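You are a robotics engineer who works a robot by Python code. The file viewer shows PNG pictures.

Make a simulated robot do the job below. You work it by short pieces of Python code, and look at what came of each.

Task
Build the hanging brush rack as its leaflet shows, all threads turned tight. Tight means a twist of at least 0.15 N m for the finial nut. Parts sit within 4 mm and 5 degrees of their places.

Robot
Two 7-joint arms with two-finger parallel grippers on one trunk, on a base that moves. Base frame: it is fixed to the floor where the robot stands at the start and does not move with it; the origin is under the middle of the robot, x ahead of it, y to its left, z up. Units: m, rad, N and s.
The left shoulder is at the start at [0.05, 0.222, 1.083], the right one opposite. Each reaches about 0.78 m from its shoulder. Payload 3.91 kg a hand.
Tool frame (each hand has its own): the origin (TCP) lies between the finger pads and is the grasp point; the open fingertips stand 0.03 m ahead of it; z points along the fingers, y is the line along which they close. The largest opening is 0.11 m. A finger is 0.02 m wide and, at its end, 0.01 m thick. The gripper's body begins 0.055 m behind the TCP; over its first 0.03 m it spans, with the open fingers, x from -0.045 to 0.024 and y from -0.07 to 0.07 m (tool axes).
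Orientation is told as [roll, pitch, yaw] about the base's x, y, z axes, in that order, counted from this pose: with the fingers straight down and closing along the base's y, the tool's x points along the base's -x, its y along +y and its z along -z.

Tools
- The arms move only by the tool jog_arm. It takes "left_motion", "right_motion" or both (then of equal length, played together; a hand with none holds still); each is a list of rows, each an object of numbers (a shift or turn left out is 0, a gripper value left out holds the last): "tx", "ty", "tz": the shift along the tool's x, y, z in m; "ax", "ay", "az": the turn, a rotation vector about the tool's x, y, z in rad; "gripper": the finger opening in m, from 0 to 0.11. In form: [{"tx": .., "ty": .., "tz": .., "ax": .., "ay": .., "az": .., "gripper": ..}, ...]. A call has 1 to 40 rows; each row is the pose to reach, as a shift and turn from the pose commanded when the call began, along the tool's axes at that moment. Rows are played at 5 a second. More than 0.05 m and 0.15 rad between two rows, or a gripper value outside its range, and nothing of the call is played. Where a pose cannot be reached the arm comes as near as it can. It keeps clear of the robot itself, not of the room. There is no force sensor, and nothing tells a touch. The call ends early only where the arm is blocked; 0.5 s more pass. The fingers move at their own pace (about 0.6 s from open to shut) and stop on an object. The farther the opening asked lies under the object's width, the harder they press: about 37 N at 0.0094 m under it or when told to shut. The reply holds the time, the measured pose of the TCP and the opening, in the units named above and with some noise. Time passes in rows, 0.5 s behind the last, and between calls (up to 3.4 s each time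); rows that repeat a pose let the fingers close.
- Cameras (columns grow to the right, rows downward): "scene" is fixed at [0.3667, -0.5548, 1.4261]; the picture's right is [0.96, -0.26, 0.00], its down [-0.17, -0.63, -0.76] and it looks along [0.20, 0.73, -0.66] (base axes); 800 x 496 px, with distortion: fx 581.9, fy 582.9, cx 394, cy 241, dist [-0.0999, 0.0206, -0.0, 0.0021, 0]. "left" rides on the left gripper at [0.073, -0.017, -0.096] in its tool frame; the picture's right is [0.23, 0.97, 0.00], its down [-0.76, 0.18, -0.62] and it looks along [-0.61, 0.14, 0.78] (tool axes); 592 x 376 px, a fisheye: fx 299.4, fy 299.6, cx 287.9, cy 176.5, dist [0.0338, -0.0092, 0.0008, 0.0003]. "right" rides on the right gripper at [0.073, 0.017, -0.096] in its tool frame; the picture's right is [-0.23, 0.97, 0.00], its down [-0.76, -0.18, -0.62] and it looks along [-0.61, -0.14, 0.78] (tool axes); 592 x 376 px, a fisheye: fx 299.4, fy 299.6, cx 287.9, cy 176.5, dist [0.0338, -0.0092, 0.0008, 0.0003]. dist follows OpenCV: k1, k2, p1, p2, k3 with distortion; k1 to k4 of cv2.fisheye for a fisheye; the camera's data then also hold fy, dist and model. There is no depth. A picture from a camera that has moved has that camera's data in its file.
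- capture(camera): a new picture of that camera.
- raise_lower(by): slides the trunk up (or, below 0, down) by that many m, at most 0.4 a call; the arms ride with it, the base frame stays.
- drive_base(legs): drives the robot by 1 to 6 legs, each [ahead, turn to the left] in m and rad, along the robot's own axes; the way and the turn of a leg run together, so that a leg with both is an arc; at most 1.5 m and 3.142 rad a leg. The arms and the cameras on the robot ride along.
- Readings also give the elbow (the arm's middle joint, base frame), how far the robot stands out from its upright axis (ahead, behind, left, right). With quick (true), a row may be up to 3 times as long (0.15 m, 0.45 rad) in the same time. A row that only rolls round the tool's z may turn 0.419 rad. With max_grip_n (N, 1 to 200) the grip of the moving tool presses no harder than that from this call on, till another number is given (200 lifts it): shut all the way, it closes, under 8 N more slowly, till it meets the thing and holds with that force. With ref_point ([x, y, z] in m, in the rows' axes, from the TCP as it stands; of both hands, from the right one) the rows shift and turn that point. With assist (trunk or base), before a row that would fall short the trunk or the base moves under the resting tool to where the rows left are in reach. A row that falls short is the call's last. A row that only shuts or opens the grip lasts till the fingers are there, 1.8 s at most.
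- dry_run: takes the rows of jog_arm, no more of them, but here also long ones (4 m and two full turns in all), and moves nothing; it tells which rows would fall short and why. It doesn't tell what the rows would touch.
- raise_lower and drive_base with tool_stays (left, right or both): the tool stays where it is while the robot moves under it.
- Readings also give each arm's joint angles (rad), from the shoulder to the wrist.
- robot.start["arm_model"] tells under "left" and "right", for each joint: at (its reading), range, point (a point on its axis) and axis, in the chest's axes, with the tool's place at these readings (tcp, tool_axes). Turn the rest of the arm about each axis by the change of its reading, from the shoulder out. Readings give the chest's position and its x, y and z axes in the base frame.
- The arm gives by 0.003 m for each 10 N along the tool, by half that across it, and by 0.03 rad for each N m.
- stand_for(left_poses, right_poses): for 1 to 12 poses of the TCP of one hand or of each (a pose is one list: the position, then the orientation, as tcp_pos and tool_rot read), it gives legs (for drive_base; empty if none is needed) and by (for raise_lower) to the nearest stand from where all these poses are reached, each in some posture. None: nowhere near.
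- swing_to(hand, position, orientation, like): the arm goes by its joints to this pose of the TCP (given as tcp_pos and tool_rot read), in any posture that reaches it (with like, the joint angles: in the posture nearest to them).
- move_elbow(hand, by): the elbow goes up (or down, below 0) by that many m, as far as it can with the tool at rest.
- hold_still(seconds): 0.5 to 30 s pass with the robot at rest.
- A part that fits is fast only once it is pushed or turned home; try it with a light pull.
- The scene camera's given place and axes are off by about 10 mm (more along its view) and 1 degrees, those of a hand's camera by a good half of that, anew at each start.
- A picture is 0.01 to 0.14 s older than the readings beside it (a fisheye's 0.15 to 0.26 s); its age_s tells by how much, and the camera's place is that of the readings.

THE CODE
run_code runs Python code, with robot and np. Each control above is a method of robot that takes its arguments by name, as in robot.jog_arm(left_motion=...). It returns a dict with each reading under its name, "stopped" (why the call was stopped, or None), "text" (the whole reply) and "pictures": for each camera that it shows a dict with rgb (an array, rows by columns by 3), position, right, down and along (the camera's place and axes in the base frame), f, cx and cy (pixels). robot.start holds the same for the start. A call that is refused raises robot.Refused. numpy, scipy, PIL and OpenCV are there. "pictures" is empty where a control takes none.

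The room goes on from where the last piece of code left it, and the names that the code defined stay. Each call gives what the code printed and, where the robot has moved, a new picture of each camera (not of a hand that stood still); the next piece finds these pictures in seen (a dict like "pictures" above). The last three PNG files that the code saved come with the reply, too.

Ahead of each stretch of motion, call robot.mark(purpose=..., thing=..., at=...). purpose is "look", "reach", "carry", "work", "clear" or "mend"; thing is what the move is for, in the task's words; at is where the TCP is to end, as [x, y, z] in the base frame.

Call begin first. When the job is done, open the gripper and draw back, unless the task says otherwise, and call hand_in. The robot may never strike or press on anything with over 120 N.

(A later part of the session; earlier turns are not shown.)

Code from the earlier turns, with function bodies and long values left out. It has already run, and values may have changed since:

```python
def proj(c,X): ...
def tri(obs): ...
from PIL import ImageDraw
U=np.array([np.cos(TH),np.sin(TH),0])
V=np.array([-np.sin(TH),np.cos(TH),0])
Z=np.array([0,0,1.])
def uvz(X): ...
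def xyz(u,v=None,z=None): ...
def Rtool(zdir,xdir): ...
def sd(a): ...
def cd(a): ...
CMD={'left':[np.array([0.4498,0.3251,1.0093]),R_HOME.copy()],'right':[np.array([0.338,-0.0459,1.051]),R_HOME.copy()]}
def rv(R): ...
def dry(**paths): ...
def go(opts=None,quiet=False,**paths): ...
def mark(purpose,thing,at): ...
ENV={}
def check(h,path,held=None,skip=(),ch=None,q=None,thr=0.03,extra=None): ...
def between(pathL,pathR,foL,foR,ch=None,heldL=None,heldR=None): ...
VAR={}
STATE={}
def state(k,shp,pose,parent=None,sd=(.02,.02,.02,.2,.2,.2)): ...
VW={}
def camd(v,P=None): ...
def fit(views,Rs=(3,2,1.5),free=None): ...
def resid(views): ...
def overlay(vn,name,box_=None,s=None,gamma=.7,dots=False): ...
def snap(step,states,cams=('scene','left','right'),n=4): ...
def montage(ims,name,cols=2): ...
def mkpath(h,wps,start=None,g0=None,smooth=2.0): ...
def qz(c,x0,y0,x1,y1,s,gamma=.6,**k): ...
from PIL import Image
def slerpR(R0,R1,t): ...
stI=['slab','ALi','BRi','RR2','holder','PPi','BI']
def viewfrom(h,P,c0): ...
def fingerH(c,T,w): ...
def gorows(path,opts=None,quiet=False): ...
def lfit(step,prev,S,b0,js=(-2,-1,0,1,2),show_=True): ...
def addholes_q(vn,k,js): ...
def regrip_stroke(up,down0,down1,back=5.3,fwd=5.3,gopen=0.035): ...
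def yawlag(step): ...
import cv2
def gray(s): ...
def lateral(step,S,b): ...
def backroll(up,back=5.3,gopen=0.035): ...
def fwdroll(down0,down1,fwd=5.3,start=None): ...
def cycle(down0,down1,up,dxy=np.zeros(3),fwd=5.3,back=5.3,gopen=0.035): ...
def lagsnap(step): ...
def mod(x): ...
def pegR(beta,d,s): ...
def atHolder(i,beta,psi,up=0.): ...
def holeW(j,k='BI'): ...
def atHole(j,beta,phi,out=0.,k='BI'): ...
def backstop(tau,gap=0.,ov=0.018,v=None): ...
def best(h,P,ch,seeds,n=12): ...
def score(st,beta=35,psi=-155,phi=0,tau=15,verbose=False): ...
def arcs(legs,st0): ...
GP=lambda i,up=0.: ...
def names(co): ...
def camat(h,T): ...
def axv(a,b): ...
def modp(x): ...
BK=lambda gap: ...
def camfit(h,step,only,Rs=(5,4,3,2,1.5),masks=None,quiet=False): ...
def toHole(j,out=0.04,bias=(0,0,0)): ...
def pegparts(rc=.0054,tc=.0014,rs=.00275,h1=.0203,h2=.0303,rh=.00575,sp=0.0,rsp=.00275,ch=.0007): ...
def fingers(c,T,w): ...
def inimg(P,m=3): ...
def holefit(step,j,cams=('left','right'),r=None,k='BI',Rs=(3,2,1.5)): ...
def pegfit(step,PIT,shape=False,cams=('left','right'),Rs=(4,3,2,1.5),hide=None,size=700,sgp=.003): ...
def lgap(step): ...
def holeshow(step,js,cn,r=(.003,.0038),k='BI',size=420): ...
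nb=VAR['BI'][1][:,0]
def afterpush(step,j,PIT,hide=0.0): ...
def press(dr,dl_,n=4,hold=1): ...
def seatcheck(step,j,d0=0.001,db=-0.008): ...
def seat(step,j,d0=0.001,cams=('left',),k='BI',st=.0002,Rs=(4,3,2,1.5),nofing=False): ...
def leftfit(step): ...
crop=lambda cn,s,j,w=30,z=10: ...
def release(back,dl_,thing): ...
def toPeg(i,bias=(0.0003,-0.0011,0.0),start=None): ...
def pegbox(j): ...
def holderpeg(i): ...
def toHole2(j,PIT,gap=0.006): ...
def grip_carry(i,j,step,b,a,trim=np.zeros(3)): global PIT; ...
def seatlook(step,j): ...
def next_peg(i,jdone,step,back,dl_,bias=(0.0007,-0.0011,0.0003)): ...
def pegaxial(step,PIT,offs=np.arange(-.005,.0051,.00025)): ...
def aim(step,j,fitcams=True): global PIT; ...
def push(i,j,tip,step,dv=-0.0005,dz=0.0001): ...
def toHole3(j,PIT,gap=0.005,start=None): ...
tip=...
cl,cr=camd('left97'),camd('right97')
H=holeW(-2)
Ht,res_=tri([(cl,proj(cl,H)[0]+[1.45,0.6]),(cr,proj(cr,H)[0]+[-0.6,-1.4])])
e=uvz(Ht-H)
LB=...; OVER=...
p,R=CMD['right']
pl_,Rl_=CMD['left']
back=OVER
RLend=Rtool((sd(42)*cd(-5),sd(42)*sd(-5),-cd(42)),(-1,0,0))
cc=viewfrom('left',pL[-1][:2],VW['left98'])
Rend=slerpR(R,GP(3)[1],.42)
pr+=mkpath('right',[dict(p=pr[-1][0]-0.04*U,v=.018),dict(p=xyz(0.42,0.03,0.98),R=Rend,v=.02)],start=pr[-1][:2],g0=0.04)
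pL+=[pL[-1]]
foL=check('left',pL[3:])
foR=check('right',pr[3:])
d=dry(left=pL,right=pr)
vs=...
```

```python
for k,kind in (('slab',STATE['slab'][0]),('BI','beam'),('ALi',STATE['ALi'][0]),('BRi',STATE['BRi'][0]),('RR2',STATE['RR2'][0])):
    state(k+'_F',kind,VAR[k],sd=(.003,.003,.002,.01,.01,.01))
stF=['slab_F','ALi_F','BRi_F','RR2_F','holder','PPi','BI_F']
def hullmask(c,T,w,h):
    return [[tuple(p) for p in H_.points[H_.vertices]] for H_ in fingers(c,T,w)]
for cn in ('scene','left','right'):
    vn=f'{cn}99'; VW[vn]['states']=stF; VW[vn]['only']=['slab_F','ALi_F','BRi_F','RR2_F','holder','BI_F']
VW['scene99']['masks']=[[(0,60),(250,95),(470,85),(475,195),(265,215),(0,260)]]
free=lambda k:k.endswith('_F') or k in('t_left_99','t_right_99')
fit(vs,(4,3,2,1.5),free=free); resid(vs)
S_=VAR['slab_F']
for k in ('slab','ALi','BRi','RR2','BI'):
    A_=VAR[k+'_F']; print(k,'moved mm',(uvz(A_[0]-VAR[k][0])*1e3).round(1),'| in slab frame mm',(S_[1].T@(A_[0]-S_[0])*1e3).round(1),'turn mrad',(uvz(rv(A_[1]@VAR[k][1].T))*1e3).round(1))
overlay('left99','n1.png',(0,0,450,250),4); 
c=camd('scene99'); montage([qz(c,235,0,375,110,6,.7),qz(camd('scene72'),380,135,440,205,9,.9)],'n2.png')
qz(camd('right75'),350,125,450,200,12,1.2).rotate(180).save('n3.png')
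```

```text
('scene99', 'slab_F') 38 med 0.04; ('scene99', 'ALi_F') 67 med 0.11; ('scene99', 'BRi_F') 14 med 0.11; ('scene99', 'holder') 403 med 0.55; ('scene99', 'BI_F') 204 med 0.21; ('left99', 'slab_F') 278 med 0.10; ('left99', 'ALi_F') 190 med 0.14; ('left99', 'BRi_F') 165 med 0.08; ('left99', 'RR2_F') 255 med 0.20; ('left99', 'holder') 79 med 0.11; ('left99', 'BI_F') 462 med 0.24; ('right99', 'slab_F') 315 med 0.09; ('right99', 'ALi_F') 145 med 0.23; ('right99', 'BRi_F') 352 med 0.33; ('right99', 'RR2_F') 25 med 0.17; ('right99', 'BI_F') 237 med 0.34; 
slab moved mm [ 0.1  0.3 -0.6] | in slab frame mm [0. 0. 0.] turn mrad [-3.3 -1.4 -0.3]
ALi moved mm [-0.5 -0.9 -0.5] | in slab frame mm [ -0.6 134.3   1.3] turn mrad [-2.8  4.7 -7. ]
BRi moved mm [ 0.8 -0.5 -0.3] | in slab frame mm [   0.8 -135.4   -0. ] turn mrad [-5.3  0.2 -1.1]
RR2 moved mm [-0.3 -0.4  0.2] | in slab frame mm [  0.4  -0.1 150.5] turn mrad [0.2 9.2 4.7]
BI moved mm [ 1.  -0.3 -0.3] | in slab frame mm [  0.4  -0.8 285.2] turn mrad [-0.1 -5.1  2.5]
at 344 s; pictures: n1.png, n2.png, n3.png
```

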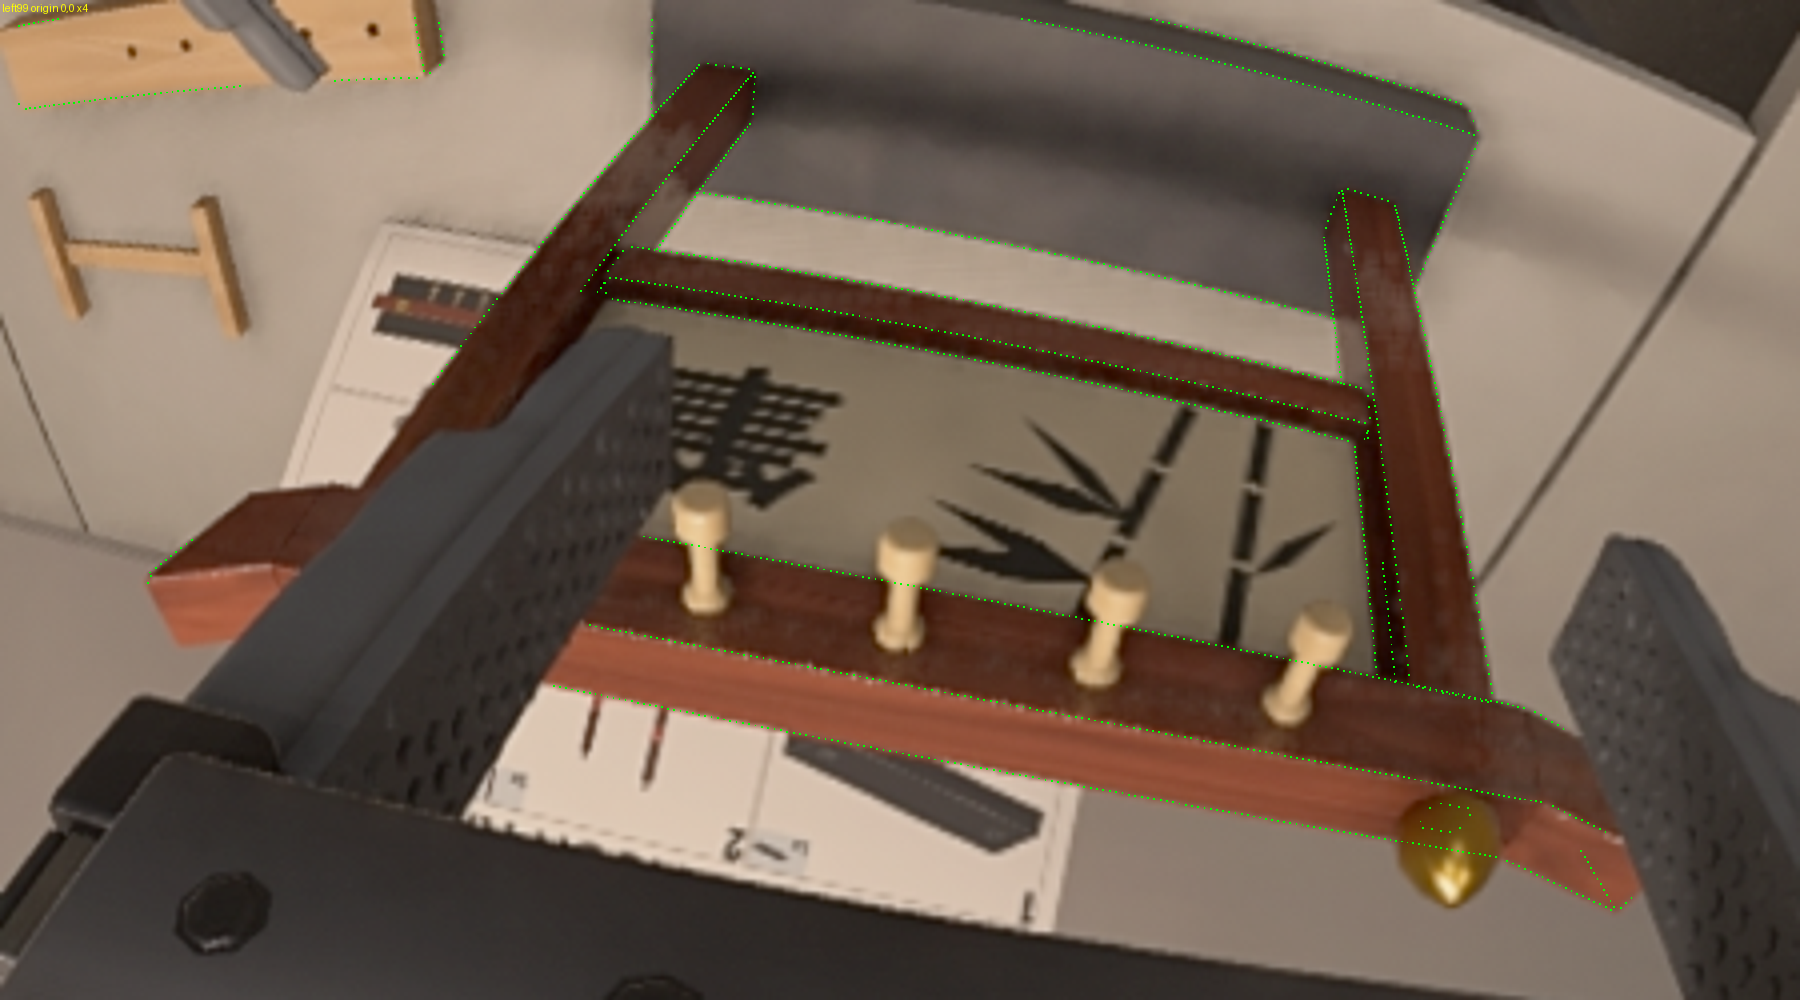

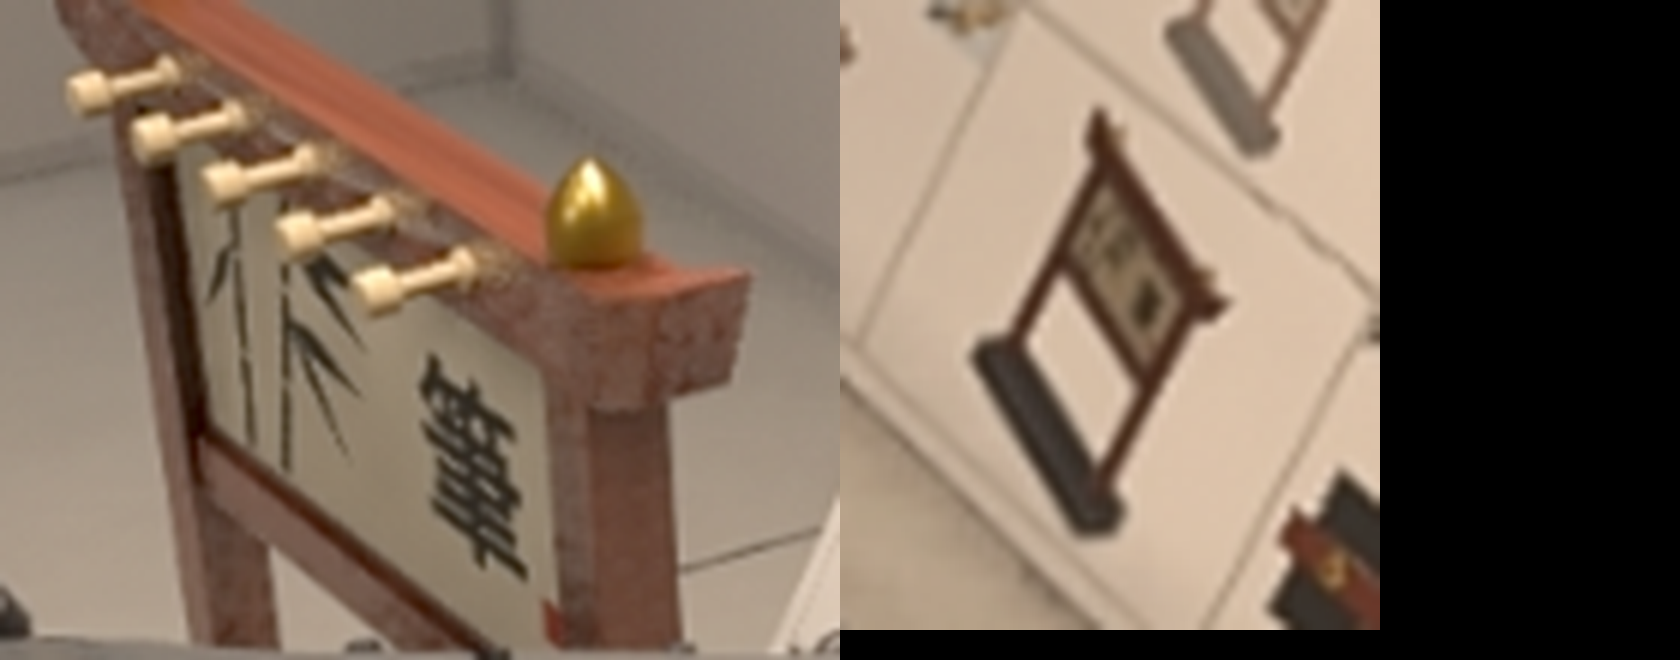

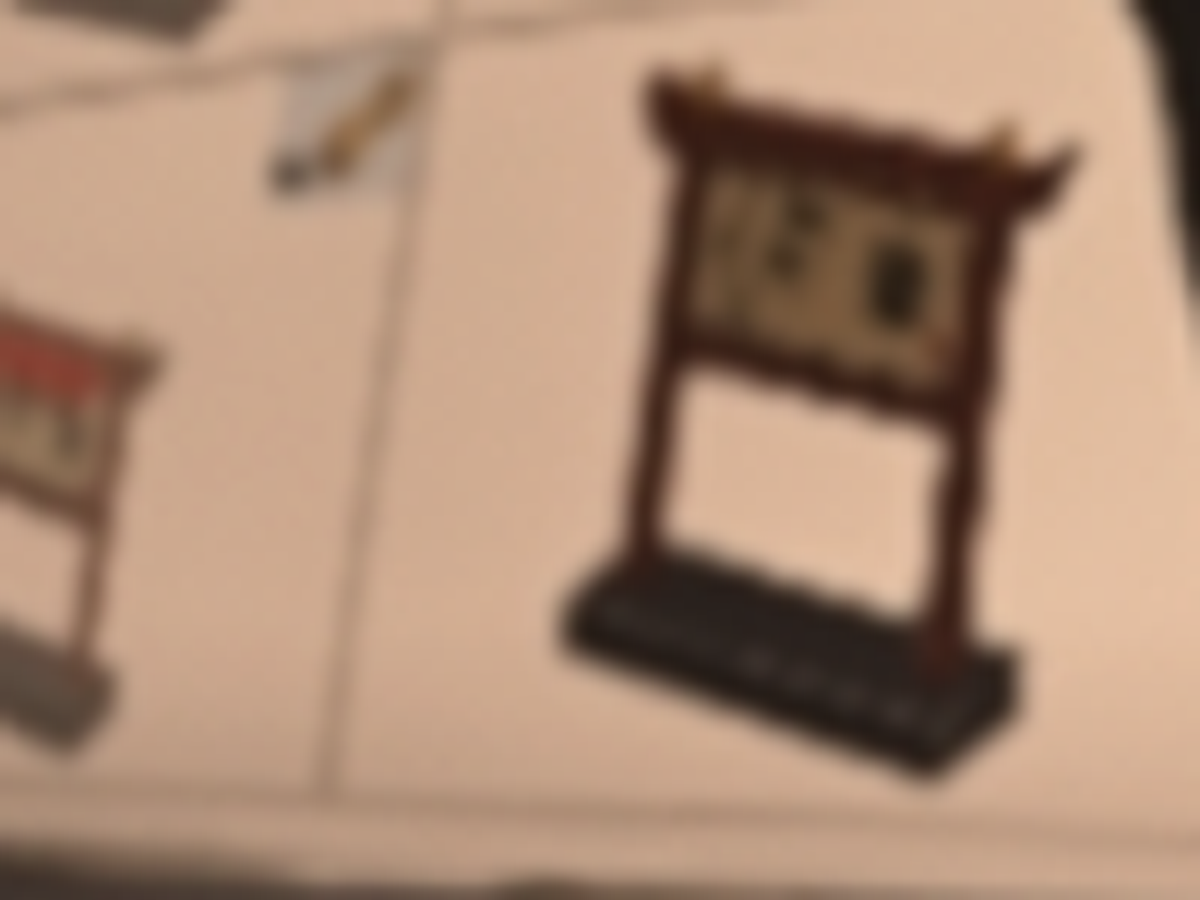

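```python
import os; print(sorted(f for f in os.listdir('.') if f.endswith('.png'))); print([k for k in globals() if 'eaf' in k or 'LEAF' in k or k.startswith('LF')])
b=ENV['leaflet']; print(b)
# rectify the leaflet from the views that see its lower cells best
ax=np.argsort(b['h']); n_,e1,e2=b['R'][:,ax[0]],b['R'][:,ax[2]],b['R'][:,ax[1]]
if e1@V>0: e1=-e1
if e2[2]<0: e2=-e2
def rect(vn,x0,x1,y0,y1,res=.00025):
    c=camd(vn); xs=np.arange(x0,x1,res); ys=np.arange(y1,y0,-res); X,Y=np.meshgrid(xs,ys); P=b['c']+X.reshape(-1,1)*e1+Y.reshape(-1,1)*e2; u=proj(c,P).astype(np.float32)
    return cv2.remap(c['rgb'],u[:,0].reshape(X.shape),u[:,1].reshape(X.shape),cv2.INTER_LANCZOS4)
cand=[]
for vn in VW:
    try: c=camd(vn)
    except Exception: continue
    P=b['c']-0.1*e2-0.05*e1; d=P-c['position']
    if d@np.array(c['along'])<0.5*np.linalg.norm(d): continue
    u=proj(c,np.array([P,P+.01*e1,P+.01*e2])); H_,W_=c['rgb'].shape[:2]
    if (u>20).all() and (u[:,0]<W_-20).all() and (u[:,1]<H_-20).all(): cand.append((round(abs(np.linalg.det(np.array([u[1]-u[0],u[2]-u[0]])))**.5,1),vn))
cand.sort(reverse=True); print(cand[:25])
sel=[vn for _,vn in cand if not vn.startswith('scene')][:12]
ims=[]
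for vn in sel:
    im=Image.fromarray(rect(vn,-0.21,0.21,-0.16,-0.04,.0005)); ImageDraw.Draw(im).text((3,3),vn,fill=(0,255,0)); ims.append(im)
montage(ims,'n1.png',cols=2)
```

```text
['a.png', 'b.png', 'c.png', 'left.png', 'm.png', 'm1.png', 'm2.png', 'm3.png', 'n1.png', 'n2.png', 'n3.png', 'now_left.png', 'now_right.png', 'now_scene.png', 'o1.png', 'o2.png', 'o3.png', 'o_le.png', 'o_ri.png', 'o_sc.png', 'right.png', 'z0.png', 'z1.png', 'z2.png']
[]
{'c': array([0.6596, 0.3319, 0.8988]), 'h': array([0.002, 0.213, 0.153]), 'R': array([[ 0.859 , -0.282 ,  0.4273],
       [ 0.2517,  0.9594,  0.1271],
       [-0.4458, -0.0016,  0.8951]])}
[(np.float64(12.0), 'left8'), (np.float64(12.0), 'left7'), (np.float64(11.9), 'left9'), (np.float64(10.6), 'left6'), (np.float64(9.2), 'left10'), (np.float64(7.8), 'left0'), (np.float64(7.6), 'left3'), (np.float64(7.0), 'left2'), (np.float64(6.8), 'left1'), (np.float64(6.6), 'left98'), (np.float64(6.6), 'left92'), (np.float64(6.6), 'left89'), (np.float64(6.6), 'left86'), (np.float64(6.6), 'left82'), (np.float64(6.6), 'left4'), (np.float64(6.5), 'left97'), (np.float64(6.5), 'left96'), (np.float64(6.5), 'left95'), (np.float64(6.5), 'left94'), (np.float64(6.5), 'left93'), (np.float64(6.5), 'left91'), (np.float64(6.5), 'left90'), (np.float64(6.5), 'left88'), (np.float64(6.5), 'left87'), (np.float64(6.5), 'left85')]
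at 344 s; pictures: n1.png
```

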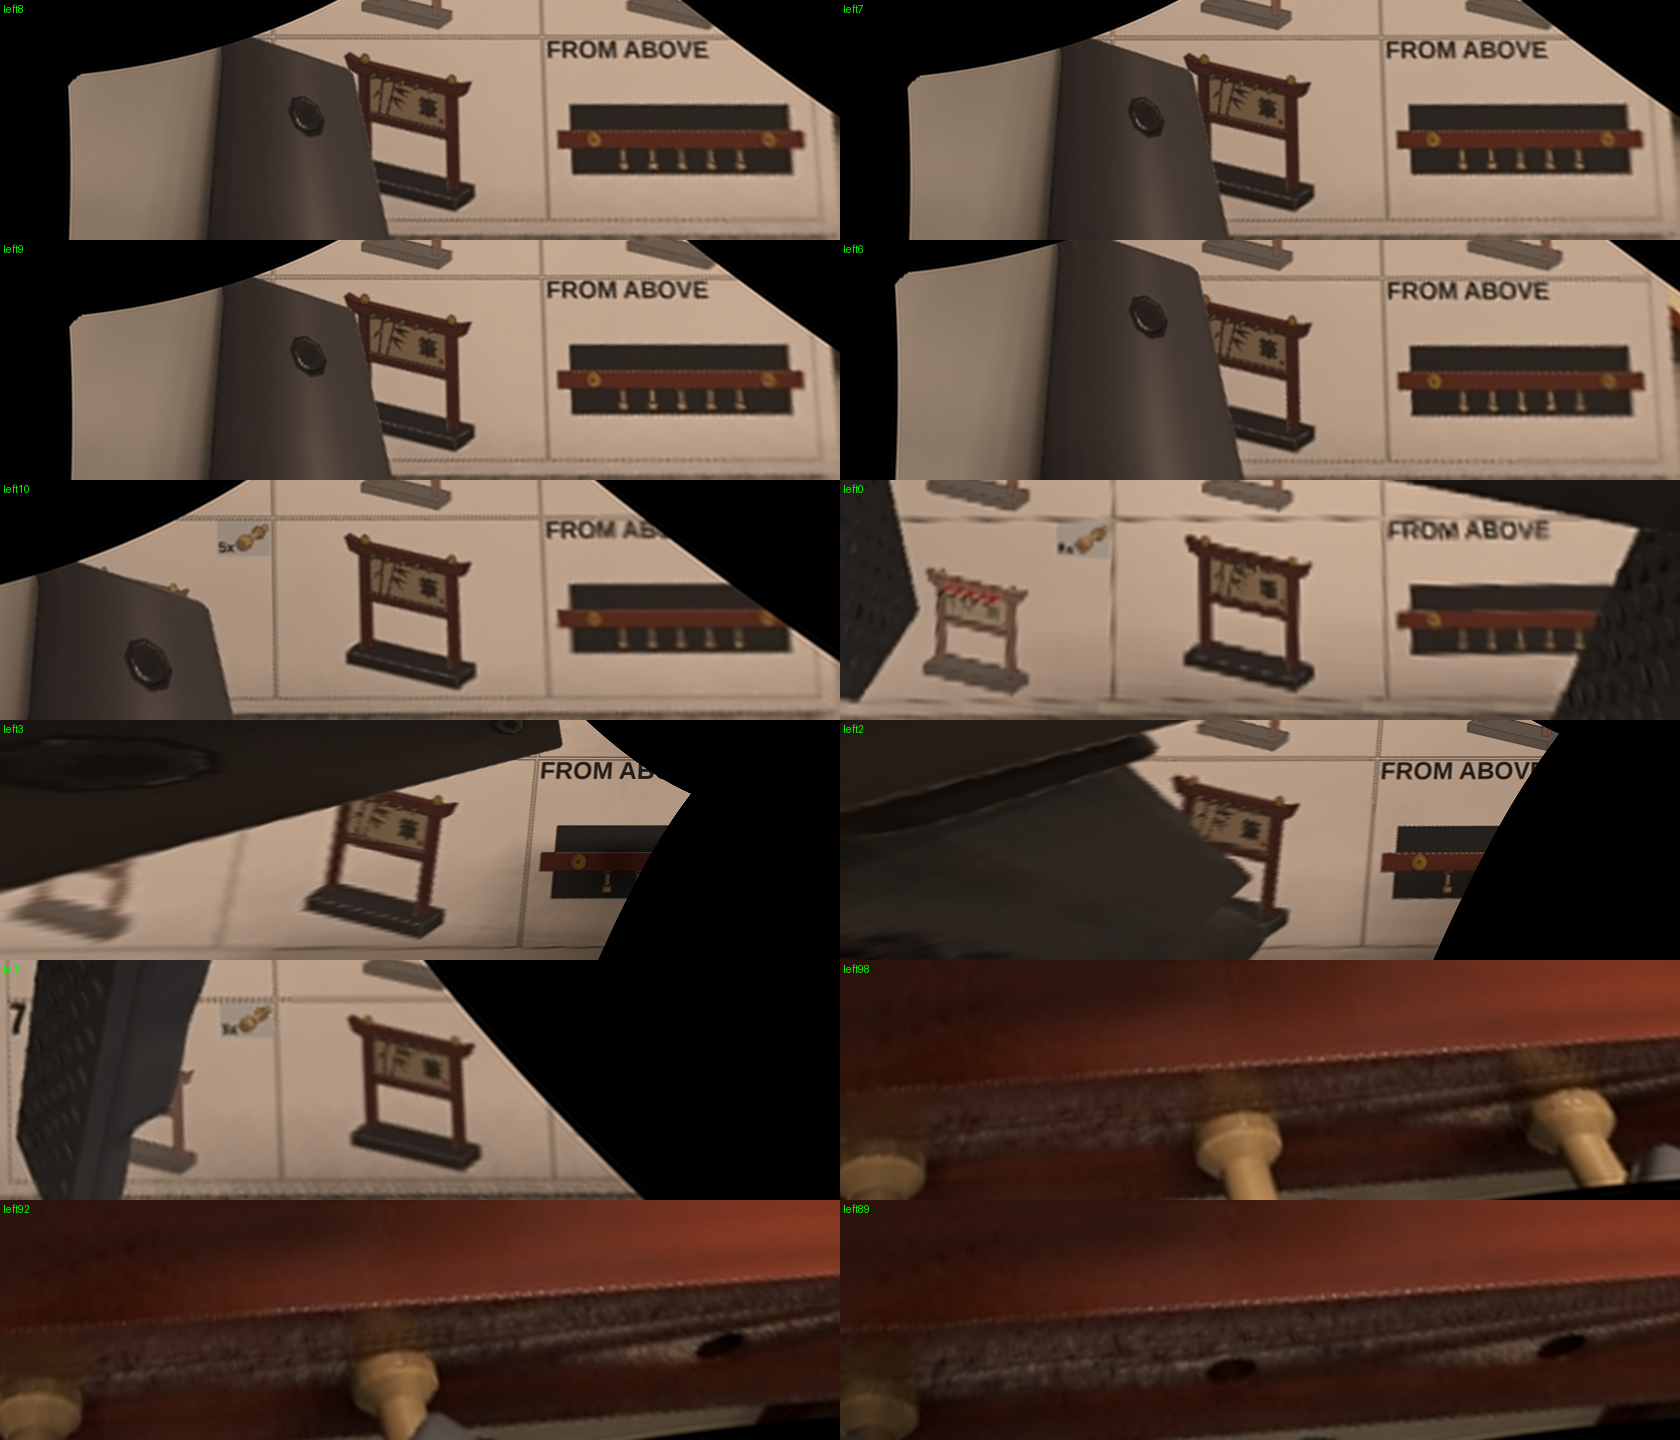

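Request:
hand_in()

```text
Handed in.
```

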